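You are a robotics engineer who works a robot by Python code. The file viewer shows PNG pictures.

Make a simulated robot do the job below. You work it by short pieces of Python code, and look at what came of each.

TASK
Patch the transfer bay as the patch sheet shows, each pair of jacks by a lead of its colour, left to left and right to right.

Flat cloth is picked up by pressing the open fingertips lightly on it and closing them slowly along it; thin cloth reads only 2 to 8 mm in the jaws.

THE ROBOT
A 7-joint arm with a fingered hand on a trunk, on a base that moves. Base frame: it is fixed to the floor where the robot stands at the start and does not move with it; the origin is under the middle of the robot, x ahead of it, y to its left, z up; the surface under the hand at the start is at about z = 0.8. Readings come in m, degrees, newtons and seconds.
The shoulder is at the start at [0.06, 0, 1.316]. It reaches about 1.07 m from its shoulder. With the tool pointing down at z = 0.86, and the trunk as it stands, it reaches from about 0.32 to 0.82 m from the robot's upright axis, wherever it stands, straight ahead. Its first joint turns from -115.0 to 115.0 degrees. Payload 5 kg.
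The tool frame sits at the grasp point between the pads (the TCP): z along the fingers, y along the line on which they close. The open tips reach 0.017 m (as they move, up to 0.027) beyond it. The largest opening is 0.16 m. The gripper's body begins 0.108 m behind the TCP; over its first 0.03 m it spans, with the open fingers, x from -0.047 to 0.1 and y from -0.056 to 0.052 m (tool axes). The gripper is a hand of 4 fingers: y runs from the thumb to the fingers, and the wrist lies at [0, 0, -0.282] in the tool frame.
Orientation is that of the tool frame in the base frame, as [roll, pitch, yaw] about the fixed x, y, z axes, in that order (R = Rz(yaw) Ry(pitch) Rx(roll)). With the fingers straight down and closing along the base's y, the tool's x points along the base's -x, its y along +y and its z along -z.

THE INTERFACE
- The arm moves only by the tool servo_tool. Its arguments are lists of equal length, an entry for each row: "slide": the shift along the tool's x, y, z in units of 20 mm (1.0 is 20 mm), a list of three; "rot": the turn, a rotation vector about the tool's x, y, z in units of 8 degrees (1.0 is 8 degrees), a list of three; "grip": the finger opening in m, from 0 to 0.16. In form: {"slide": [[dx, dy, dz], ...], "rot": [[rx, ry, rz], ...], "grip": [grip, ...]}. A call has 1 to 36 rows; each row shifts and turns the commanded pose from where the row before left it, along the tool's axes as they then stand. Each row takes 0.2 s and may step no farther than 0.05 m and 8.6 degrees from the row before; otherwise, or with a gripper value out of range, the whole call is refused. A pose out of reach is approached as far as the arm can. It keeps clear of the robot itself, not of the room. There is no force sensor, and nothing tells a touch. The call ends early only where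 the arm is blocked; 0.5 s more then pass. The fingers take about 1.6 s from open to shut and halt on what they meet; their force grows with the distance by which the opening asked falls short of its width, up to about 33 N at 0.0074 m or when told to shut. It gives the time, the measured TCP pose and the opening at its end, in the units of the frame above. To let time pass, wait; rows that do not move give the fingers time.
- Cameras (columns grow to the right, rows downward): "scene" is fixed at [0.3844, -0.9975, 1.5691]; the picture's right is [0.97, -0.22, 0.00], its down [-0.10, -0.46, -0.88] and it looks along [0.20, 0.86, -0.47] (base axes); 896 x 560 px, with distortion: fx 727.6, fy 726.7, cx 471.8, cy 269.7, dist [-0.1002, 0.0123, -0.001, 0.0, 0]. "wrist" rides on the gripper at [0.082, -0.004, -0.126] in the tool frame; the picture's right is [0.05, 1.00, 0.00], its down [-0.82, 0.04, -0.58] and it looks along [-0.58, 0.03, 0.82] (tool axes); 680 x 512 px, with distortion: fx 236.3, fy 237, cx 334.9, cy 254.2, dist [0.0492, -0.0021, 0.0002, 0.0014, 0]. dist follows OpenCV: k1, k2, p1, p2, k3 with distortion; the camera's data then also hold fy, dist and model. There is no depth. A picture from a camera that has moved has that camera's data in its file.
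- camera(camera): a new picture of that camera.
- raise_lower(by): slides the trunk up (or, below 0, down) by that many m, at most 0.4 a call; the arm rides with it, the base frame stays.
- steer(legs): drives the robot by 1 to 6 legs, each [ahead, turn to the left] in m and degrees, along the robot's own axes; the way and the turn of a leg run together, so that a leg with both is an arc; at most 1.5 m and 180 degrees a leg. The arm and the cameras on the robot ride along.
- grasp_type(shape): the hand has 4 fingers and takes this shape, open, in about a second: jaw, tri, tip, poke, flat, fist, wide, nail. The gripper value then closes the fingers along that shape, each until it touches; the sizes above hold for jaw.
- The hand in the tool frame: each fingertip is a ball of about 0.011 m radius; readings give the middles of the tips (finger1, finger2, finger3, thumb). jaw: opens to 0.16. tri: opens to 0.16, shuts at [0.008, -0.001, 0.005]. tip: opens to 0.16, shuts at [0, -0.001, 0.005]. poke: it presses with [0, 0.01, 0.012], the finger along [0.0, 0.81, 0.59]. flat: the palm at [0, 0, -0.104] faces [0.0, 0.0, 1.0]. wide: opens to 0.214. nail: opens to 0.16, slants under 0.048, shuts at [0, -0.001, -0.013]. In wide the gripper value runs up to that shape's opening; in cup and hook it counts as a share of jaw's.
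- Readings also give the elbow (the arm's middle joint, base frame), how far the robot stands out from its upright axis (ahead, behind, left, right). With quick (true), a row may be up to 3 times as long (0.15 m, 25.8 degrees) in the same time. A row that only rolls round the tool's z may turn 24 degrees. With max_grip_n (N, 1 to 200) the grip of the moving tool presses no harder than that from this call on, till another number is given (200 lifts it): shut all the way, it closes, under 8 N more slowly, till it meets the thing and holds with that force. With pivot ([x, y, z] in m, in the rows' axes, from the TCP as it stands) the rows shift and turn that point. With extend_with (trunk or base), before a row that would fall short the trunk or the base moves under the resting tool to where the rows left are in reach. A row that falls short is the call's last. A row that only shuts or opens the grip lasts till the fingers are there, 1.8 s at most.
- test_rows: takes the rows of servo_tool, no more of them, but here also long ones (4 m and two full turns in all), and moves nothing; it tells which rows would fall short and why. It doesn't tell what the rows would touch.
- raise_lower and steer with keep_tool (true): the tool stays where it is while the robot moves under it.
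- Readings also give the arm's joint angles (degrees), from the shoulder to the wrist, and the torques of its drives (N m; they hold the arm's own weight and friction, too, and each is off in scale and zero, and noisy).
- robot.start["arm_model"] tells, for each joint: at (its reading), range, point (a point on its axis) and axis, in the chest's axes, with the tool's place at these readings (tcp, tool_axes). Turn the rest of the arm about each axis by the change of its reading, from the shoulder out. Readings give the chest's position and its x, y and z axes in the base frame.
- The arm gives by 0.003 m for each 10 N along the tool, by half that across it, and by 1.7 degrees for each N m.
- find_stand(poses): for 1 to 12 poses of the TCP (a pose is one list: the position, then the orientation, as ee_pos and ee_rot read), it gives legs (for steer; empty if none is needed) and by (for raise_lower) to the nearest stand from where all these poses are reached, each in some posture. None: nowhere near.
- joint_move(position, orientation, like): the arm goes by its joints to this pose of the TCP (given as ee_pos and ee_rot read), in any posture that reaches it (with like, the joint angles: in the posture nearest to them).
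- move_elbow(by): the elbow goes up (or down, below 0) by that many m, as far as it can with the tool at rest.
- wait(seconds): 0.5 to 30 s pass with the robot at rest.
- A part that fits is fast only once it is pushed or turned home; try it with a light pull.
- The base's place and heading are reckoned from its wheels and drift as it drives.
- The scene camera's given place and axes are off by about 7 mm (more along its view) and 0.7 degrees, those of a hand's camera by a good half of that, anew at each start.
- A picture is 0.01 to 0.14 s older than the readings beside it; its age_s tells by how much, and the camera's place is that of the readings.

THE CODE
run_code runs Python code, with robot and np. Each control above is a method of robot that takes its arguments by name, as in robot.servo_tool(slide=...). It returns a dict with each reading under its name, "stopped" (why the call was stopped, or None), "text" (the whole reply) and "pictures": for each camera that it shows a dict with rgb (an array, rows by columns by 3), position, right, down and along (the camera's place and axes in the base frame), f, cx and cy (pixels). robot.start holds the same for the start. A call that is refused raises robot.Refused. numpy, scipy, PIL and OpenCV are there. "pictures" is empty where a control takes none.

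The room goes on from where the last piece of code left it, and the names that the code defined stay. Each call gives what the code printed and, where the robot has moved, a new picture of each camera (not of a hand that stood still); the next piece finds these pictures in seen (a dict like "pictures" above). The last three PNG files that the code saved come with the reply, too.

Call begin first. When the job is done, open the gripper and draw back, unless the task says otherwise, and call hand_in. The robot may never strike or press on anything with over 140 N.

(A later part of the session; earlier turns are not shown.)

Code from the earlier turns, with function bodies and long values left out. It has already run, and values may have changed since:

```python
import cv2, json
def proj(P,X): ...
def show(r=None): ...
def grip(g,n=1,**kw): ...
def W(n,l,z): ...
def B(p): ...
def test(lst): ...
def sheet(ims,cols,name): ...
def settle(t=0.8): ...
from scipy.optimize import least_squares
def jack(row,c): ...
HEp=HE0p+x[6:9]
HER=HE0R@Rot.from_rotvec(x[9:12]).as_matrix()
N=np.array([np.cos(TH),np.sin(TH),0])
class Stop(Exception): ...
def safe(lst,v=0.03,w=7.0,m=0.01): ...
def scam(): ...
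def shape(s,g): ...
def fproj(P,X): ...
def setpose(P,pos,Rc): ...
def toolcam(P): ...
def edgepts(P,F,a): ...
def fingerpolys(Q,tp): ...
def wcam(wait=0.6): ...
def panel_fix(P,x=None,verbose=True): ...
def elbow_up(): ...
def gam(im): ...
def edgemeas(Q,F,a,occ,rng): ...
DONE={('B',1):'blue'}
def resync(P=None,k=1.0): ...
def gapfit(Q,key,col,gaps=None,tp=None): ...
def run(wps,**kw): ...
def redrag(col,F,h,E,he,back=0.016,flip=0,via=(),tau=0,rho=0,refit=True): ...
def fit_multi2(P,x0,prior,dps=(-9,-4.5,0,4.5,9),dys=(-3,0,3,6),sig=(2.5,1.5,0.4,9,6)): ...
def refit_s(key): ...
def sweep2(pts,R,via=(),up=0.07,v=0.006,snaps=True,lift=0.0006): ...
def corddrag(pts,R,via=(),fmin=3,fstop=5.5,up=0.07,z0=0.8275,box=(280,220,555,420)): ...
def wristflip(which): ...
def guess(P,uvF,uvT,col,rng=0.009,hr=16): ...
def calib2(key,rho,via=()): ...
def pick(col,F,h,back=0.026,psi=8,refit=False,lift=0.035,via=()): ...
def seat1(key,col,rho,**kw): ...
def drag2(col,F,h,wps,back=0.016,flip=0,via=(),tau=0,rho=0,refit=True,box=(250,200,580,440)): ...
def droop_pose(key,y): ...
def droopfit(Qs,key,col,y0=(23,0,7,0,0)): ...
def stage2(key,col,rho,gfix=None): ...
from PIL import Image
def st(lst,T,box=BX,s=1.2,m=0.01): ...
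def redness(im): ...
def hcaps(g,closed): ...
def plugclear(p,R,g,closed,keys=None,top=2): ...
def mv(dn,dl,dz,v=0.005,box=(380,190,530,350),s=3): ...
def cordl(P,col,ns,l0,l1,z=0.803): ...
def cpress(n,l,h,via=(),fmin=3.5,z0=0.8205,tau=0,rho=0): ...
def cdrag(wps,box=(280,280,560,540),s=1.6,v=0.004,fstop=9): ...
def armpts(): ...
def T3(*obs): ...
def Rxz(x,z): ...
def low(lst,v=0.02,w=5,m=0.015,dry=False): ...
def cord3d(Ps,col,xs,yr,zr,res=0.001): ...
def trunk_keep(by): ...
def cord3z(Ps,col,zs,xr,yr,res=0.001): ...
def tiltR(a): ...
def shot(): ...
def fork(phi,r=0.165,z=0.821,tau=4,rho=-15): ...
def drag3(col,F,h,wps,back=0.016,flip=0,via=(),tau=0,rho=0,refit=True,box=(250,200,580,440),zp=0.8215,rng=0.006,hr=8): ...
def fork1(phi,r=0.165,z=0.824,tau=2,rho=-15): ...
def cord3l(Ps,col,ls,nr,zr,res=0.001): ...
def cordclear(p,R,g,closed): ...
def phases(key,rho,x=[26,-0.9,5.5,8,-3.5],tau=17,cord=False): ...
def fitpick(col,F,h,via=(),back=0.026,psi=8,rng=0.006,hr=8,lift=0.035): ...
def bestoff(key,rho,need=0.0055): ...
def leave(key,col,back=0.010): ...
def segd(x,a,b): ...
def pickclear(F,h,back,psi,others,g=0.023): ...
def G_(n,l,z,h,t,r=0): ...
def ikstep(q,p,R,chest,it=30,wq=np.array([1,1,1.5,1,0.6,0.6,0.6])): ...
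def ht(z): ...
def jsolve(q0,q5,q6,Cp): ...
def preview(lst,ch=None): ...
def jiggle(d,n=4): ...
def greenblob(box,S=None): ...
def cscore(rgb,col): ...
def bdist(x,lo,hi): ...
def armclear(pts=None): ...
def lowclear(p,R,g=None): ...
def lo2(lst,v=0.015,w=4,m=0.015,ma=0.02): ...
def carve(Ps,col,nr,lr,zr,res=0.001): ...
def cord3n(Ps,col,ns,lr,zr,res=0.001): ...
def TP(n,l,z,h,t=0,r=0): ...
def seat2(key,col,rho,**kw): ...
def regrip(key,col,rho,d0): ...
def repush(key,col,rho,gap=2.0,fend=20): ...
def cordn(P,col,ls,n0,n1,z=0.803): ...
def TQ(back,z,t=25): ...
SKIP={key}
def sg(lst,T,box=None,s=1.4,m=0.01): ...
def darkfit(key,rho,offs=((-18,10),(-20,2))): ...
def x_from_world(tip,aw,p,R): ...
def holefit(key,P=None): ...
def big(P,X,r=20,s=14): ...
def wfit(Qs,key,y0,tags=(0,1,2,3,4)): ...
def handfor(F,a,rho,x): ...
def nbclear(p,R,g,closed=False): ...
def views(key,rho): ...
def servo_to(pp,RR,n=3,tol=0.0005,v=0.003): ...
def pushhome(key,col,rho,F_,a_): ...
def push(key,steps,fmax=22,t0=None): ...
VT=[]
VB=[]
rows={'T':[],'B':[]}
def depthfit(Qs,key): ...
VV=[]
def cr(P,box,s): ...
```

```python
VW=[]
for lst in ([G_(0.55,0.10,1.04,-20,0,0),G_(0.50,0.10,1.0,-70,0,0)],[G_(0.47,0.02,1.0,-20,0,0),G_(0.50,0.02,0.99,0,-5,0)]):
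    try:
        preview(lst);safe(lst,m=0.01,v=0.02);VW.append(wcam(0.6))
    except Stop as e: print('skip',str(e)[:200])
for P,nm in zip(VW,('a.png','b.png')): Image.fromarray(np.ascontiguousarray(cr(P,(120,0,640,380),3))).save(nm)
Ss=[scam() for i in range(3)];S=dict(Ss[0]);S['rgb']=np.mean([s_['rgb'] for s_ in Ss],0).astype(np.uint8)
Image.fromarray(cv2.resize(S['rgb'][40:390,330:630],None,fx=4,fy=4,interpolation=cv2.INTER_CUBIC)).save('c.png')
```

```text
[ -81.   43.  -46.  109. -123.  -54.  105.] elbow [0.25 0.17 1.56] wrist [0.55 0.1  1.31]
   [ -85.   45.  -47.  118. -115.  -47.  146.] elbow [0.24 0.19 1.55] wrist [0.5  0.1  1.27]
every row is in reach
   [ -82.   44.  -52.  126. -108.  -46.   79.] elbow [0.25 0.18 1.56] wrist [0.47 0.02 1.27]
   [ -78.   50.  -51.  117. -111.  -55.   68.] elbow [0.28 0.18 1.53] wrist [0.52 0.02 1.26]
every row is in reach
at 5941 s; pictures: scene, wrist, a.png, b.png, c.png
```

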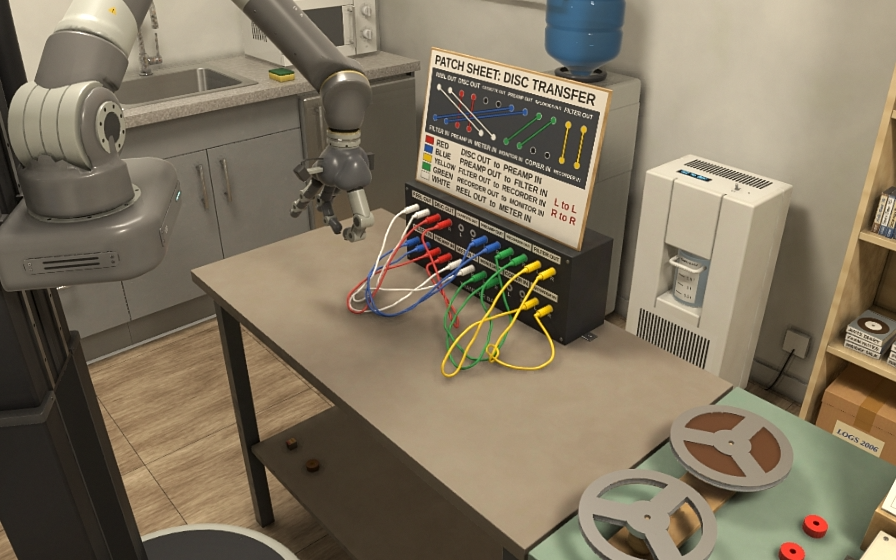

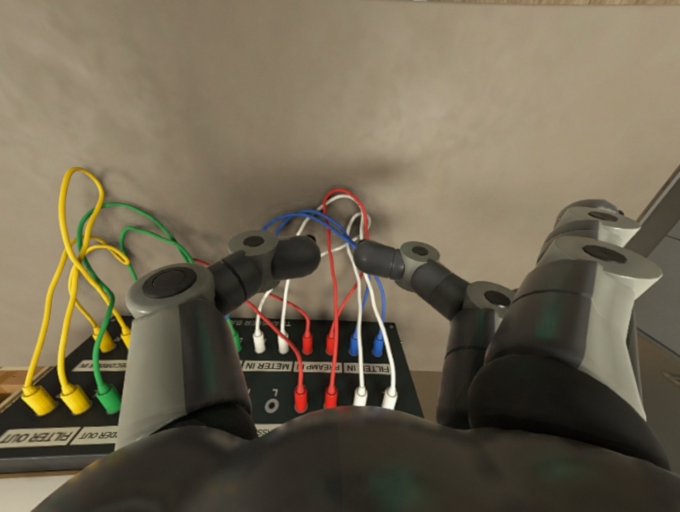

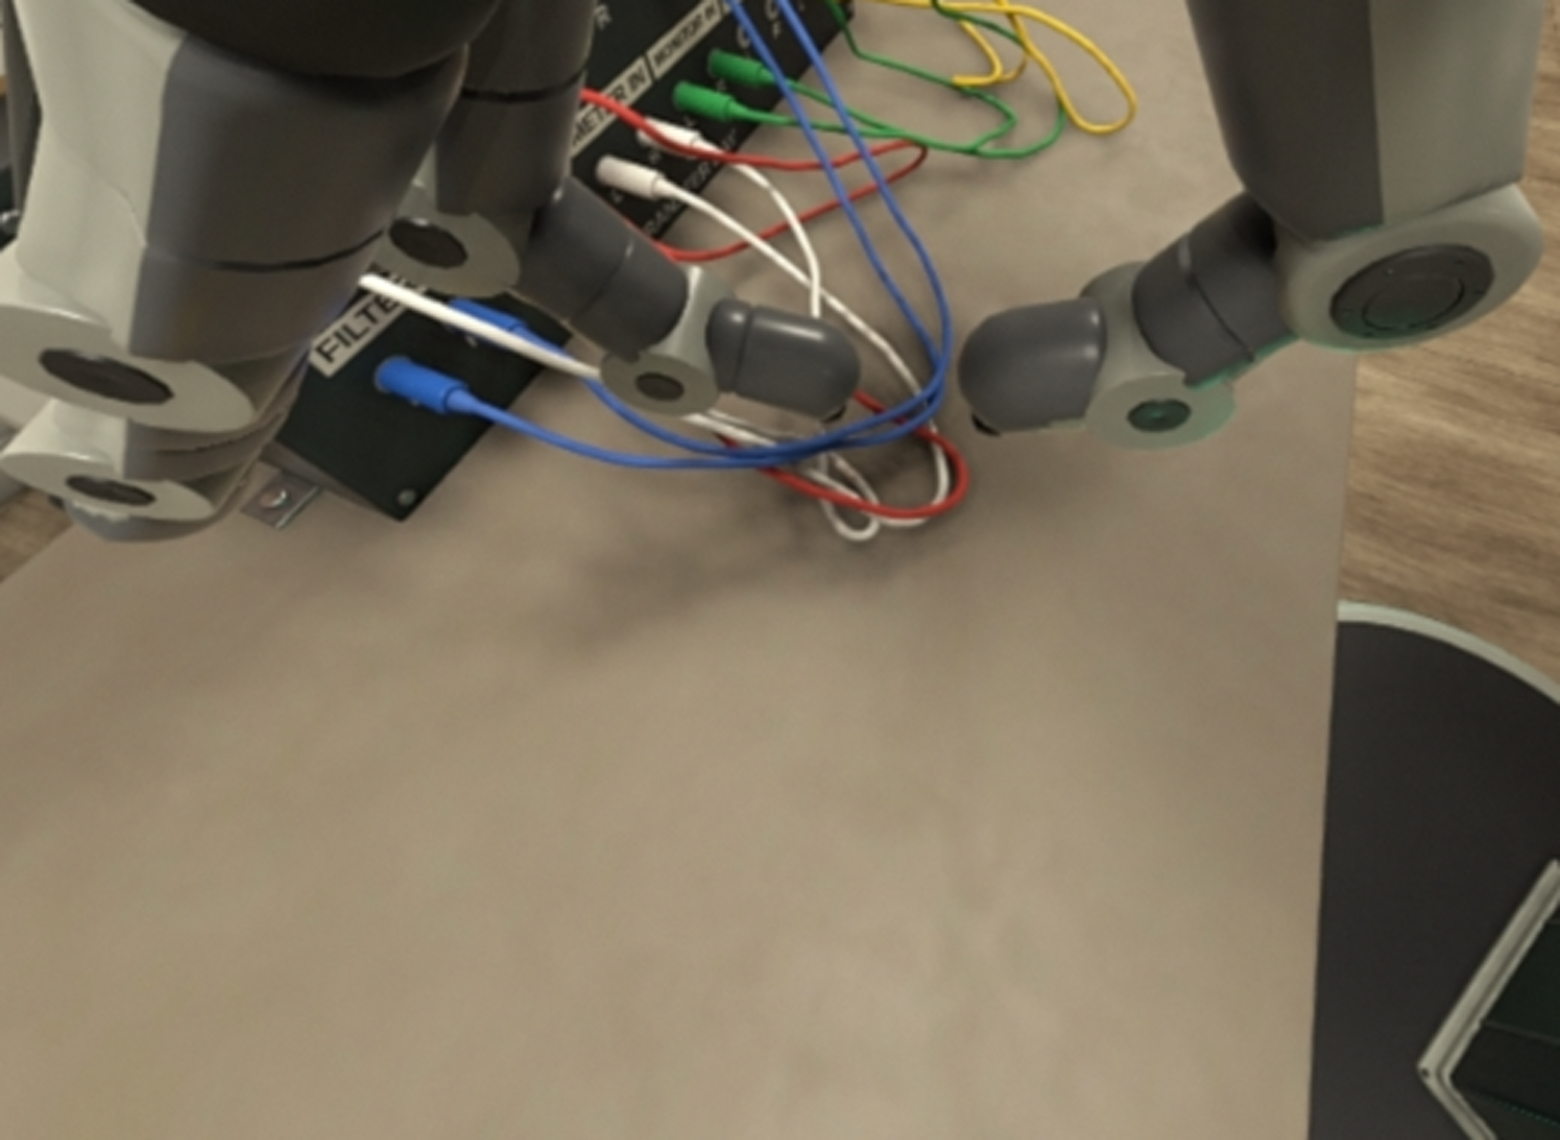

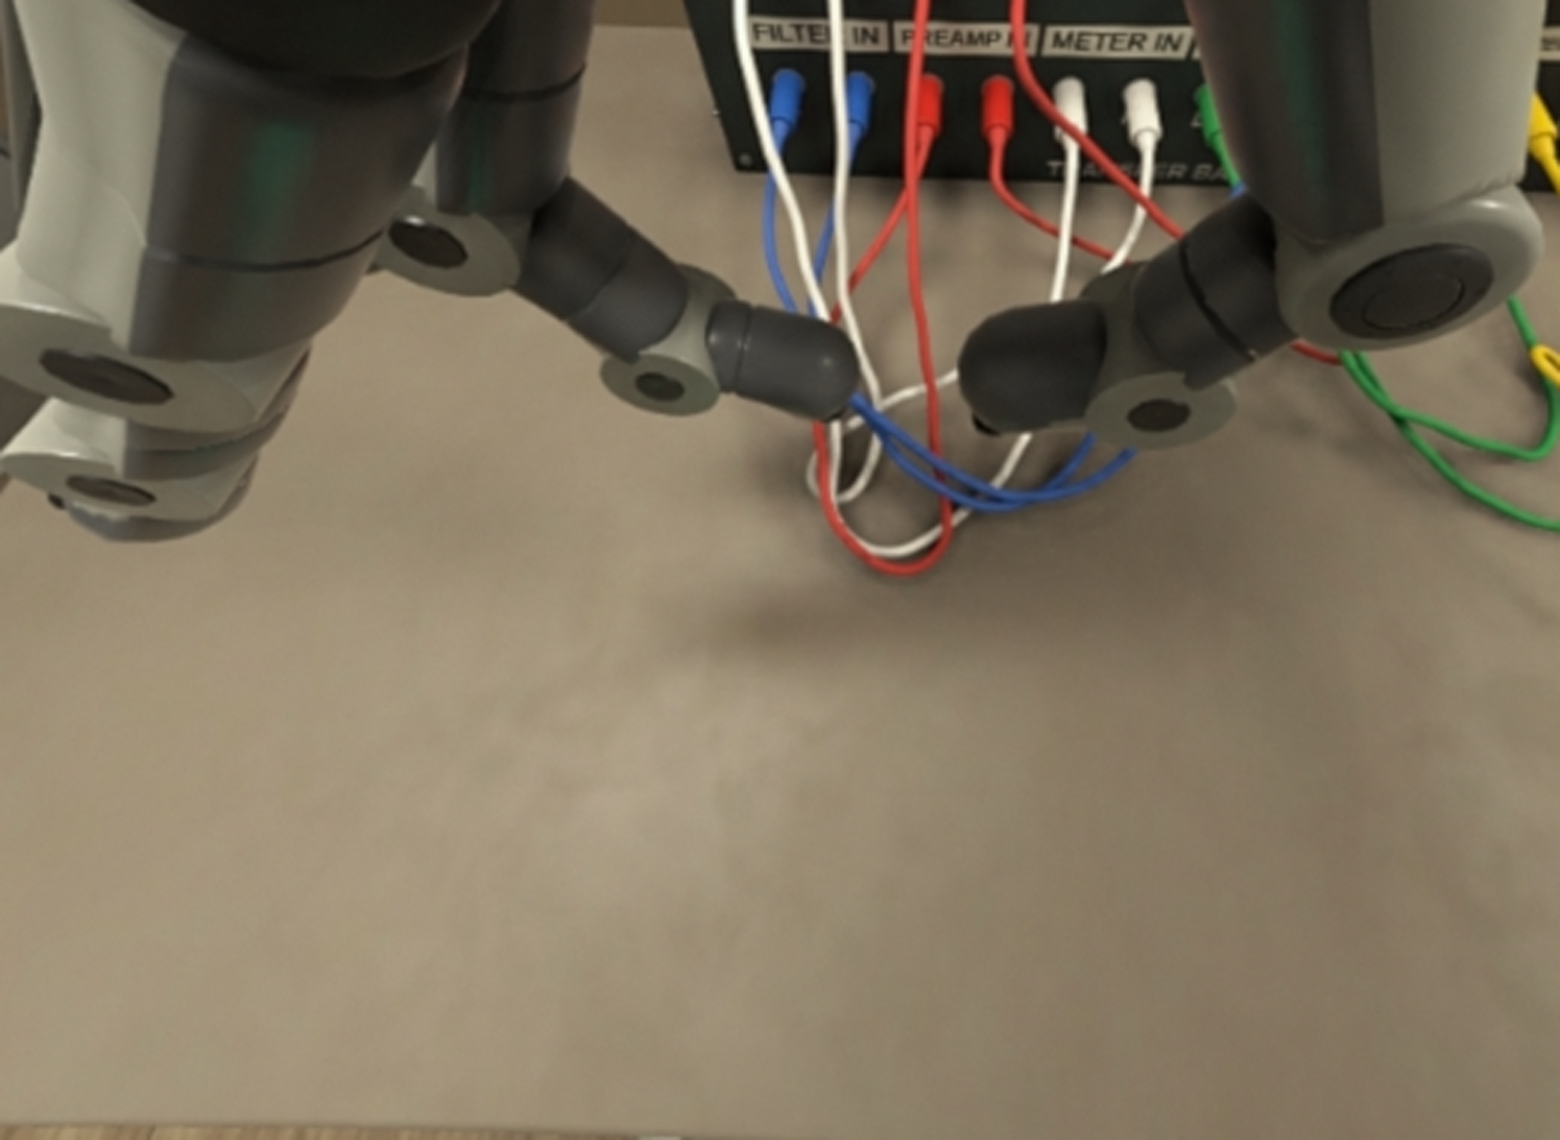

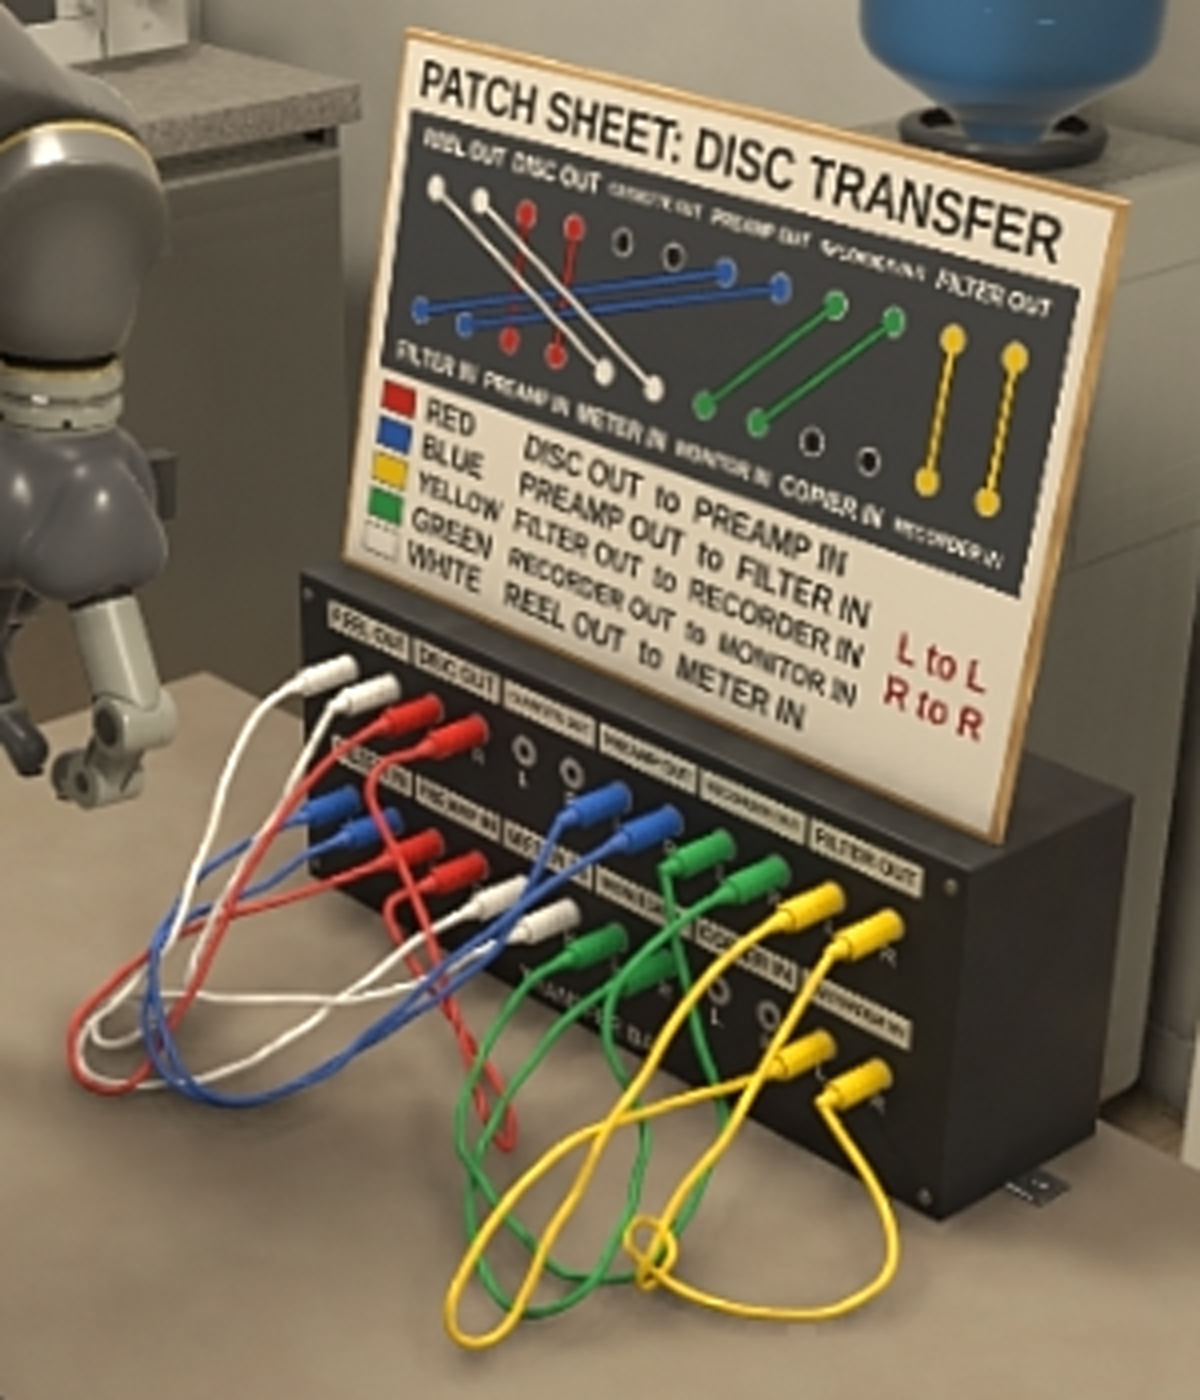

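```python
print(cord3n([VV[1],VV[2],VW[0],S],'blue',np.arange(0.545,0.64,0.01),(0.02,0.12),(0.81,0.89)))
X0=W(0.578,0.055,0.85);VX=[]
def crop(P,X,r=80,s=5.6):
    u=np.round(proj(P,X)[0]).astype(int);im=cv2.copyMakeBorder(P['rgb'],r,r,r,r,cv2.BORDER_CONSTANT)[u[1]:u[1]+2*r,u[0]:u[0]+2*r]
    return gam(np.ascontiguousarray(cv2.resize(im,None,fx=s,fy=s,interpolation=cv2.INTER_CUBIC)[::-1,::-1]))
def avg(n=4):
    Ps=[wcam(0.6)]+[wcam(0.5) for i in range(n-1)];M=dict(Ps[0]);M['rgb']=np.mean([p_['rgb'] for p_ in Ps],0).round().astype(np.uint8);M.pop('_lin',None);return M
lst=[G_(0.47,0.05,1.0,60,0,0),G_(0.48,0.07,0.99,120,0,0),G_(0.50,0.085,0.90,160,5,0)]
preview(lst)
```

```text
[[0.545 0.028 0.83  0.776]
 [0.555 0.037 0.833 0.914]
 [0.565 0.048 0.842 0.849]
 [0.575 0.059 0.847 0.972]
 [0.585 0.067 0.848 1.022]
 [0.595 0.075 0.849 0.827]
 [0.605 0.081 0.852 0.573]
 [0.615 0.087 0.855 0.524]
 [0.625 0.092 0.859 0.568]
 [0.635 0.095 0.859 0.678]]
   [ -77.   38.  -41.  126. -122.  -39.   10.] elbow [0.25 0.14 1.58] wrist [0.47 0.05 1.27]
   [ -75.   39.  -36.  123. -125.  -37.  -46.] elbow [0.26 0.14 1.58] wrist [0.48 0.07 1.26]
   [ -68.   54.  -30.  113. -117.  -40.  -90.] elbow [0.32 0.16 1.5 ] wrist [0.52 0.08 1.17]
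every row is in reach
at 5941 s; pictures: scene, wrist
```

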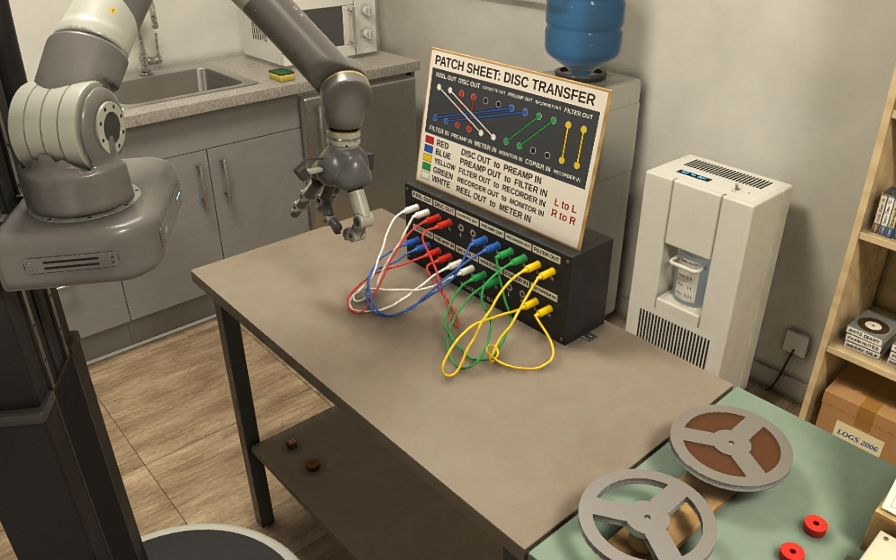

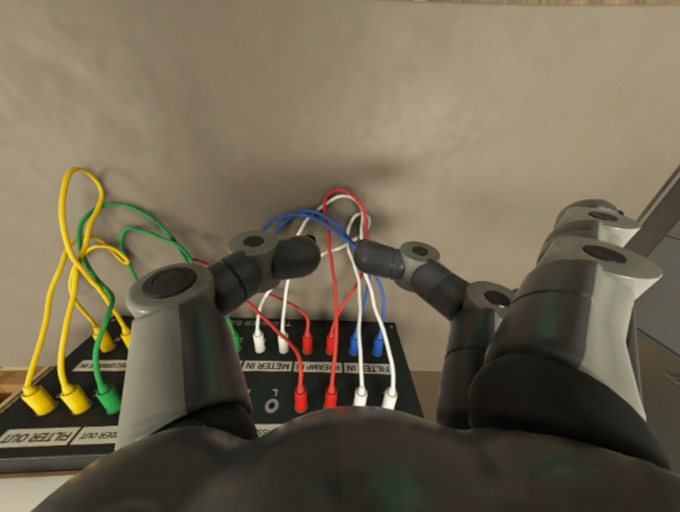

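```python
X0=W(0.578,0.06,0.848)
safe(lst[:2]+[G_(0.495,0.09,0.885,160,5,0)],m=0.01,v=0.025);VX=[avg()]
safe([G_(0.48,0.10,0.99,150,0,0),G_(0.47,0.10,1.0,70,0,0),G_(0.47,0.12,1.0,-10,0,0)],m=0.01,v=0.03)
grip(0.07)
l2=[G_(0.49,0.17,0.97,-50,25,5),G_(0.515,0.135,0.885,-55,38,8)]
preview(l2);safe(l2,m=0.01,v=0.02);VX.append(avg())
sheet([crop(P,X0) for P in VX],2,'a.png')
```

```text
[-114.   58.  -54.  121. -120.  -27.  146.] elbow [0.12 0.31 1.48] wrist [0.4  0.24 1.21]
   [-116.   79.  -52.  114. -121.  -20.  164.] elbow [0.11 0.35 1.35] wrist [0.4  0.25 1.09]
would fall short: row 2 (row 2: the arm would meet the robot's body; short by 0.071 m and 11.0 degrees; another posture of the arm reaches the last pose; with extend_with the robot looks for a place f
Traceback (most recent call last):
  File "code471", line 6, in <module>
    preview(l2);safe(l2,m=0.01,v=0.02);VX.append(avg())
                ~~~~^^^^^^^^^^^^^^^^^^
  File "code10", line 38, in safe
    if not t.startswith('every') or c[0]<m: raise Stop(str(c)+t)
                                            ^^^^^^^^^^^^^^^^^^^^
Stop: (0.0641, 'thk/table')would fall short: row 2 (row 2: the arm would meet the robot's body; short by 0.071 m and 11.0 degrees; another posture of the arm reaches the last pose; with extend_with the robot looks for a place from which the rows are in reach)
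fingertips at the last pose, as now bent (base frame): [[0.413, 0.497, 0.884], [0.411, 0.409, 0.876], [0.453, 0.472, 0.921], [0.371, 0.328, 0.865]]
at 5955 s; pictures: scene, wrist
```

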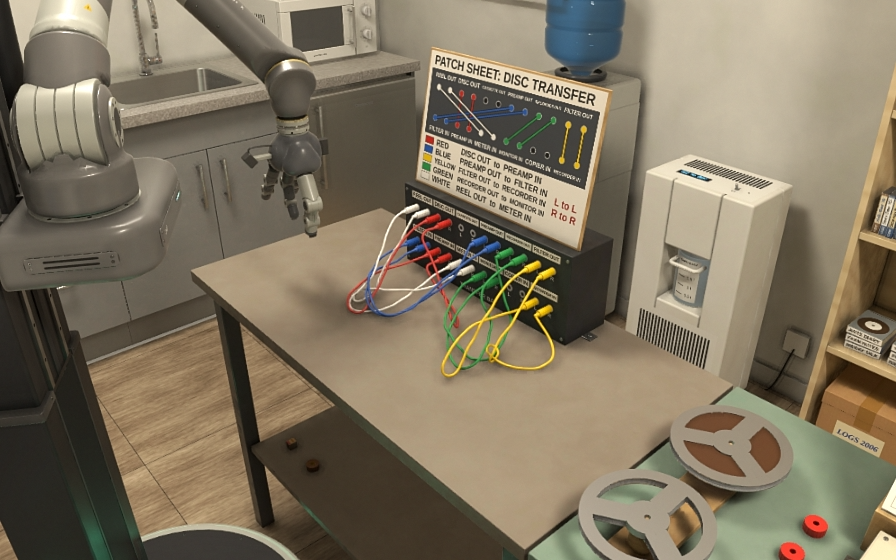

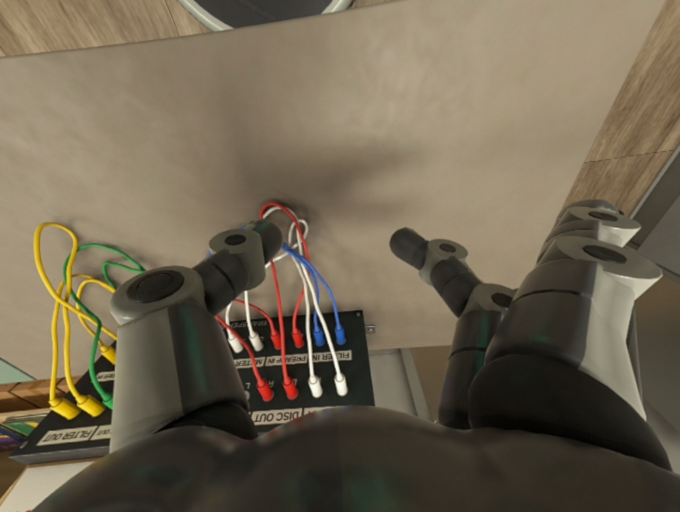

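```python
elbow_up();resync();show()
for t_ in (24,18,10):
    l2=[G_(0.50,0.15,0.97,-50,t_*0.6,5),G_(0.515,0.135,0.862,-55,t_,8)]
    r_=test(l2);print(t_,r_[:70].split('\n')[0])
    if r_.startswith('every'): break
preview(l2);safe(l2,m=0.01,v=0.02);VX.append(avg())
sheet([crop(P,X0) for P in VX],2,'a.png')
```

```text
t 5957.3 p [0.3466, 0.3401, 0.9856] [-179.8, -0.2, -160.2] g 0.0702 q [-70.4, 34.2, -23.2, 122.2, -144.3, -33.4, 105.4]
24 every row is in reach
   [ -86.   42.  -31.  121. -151.  -18.  155.] elbow [0.23 0.2  1.56] wrist [0.44 0.19 1.23]
   [ -90.   62.  -31.  116. -148.   -4.  163.] elbow [0.24 0.27 1.45] wrist [0.43 0.21 1.11]
every row is in reach
at 5962 s; pictures: scene, wrist, a.png
```

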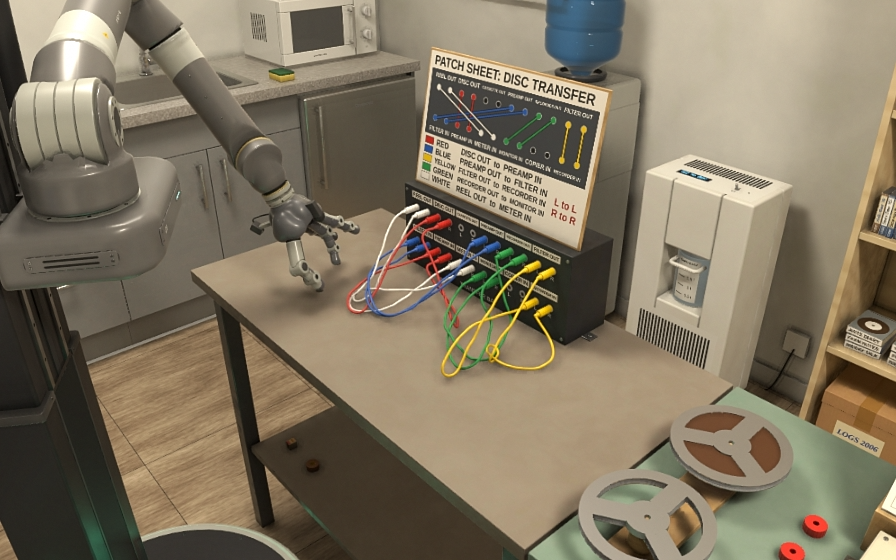

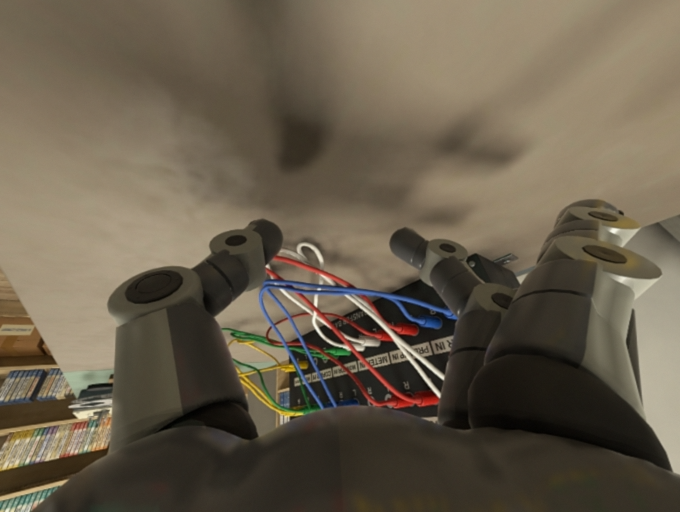

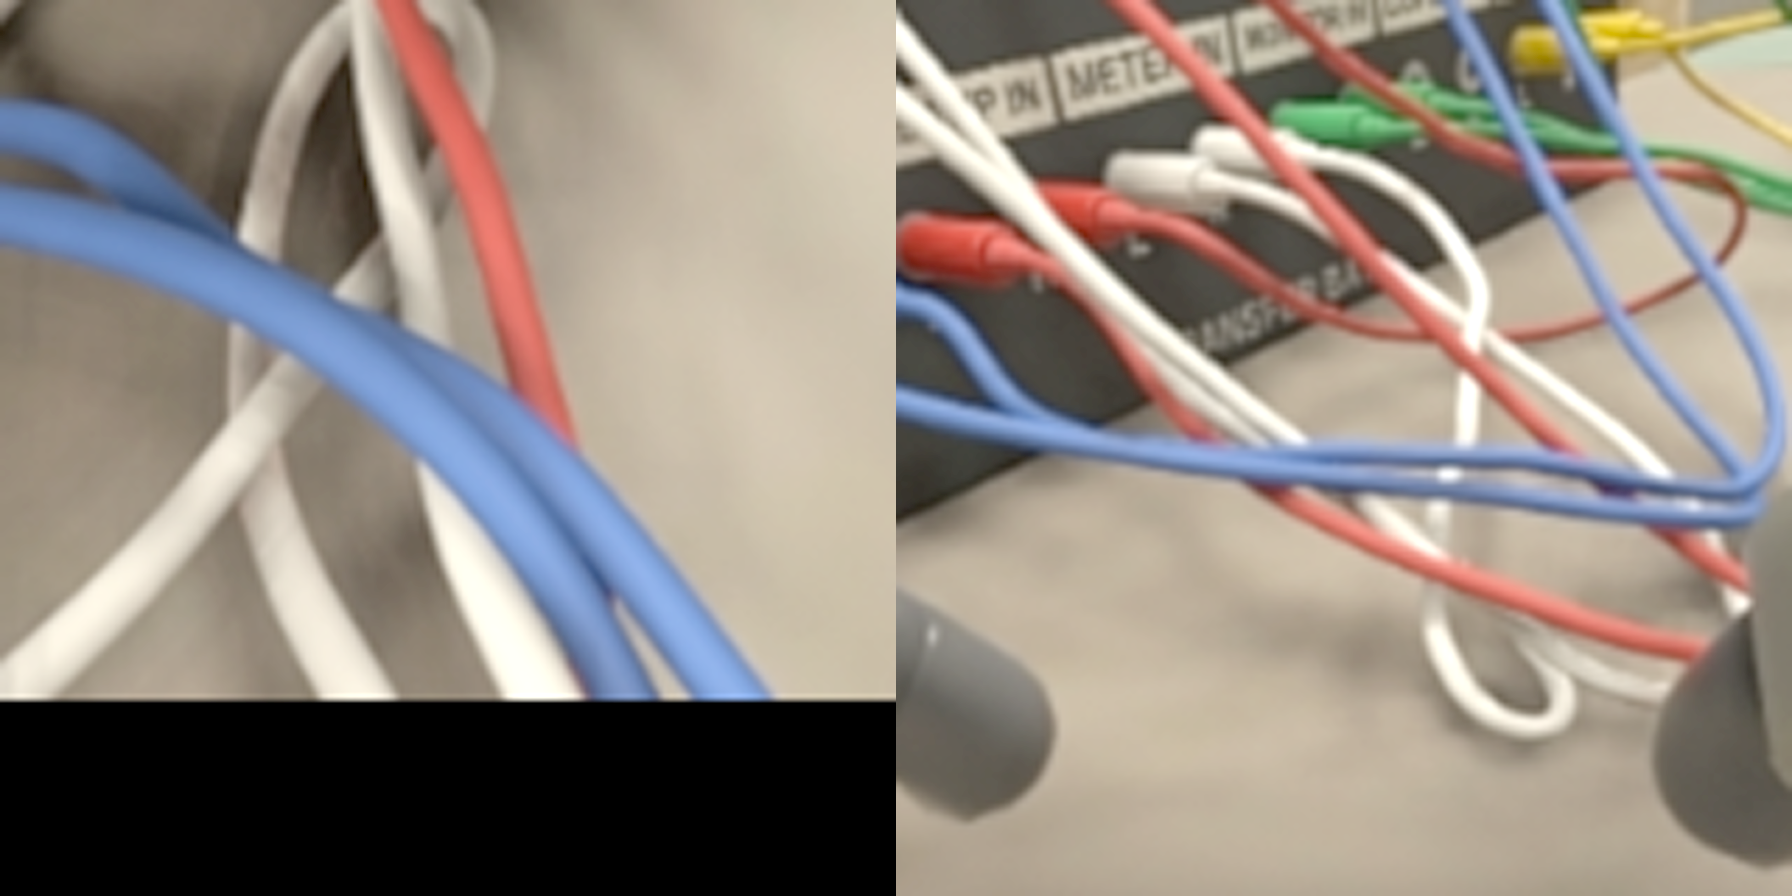

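```python
safe([G_(0.49,0.16,0.98,-50,14,5),G_(0.46,0.06,1.08,-15,0,0),G_(0.42,-0.12,1.15,0,0,0)],m=0.01,v=0.025)
shape('jaw',0.16);settle(3.0);show();S=scam()
s0=robot.start['pictures']['scene']['rgb']
sheet([s0,S['rgb']],2,'a.png')
print([(k,gapfit(S,k,DONE[k])) for k in sorted(DONE) if k[1]>=9])
```

```text
t 5970.8 p [0.4258, 0.1032, 1.1378] [-179.8, -0.3, -150.3] g 0.16 q [-62.9, 9.7, -49.7, 130.1, -156.1, -51.6, 80.2]
[(('B', 11), 3.0), (('B', 12), 0.5), (('T', 9), 2.0), (('T', 10), 3.5), (('T', 11), 1.5), (('T', 12), 0.5)]
at 5971 s; pictures: scene, wrist, a.png
```

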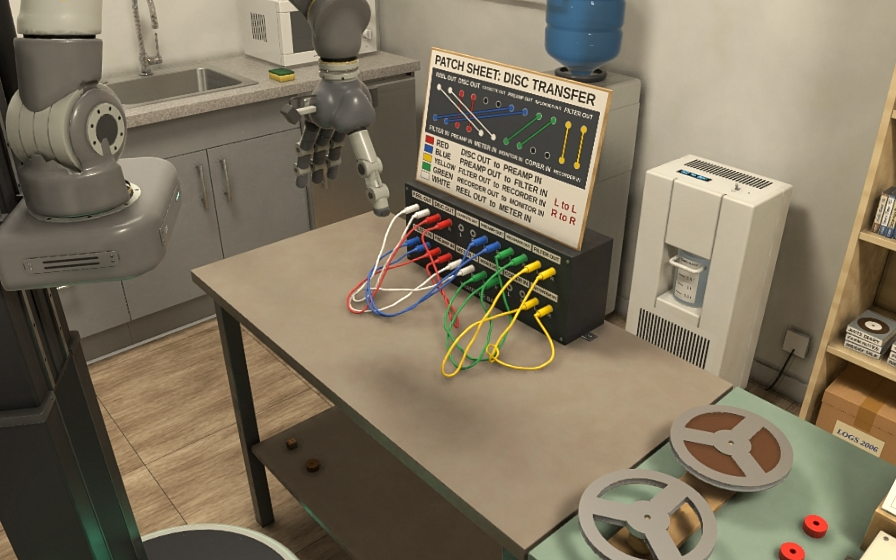

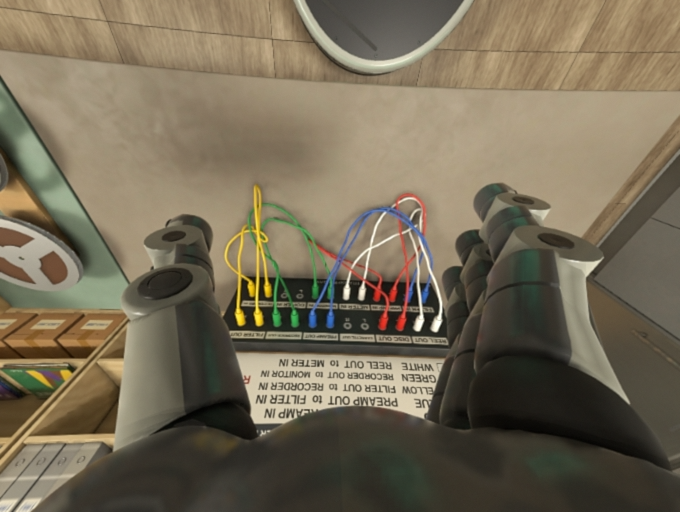

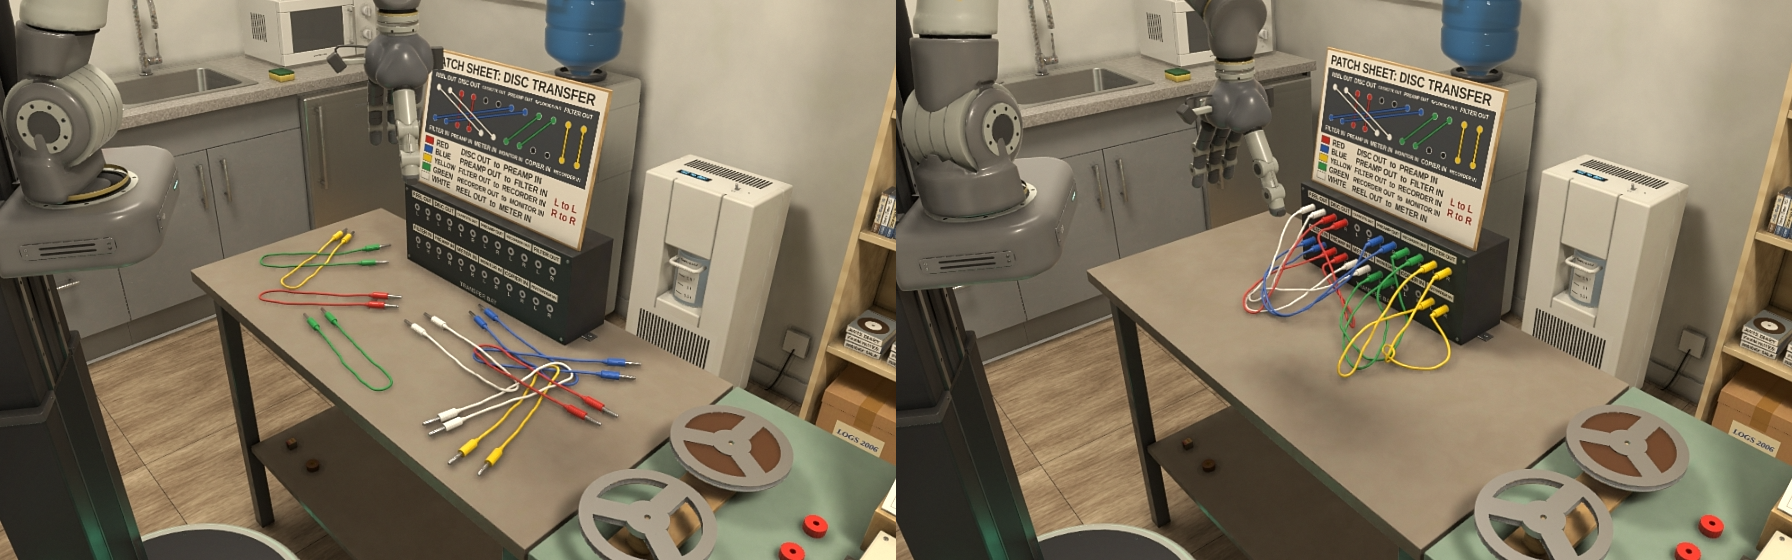

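Request:
hand_in()

```text
Handed in.
```

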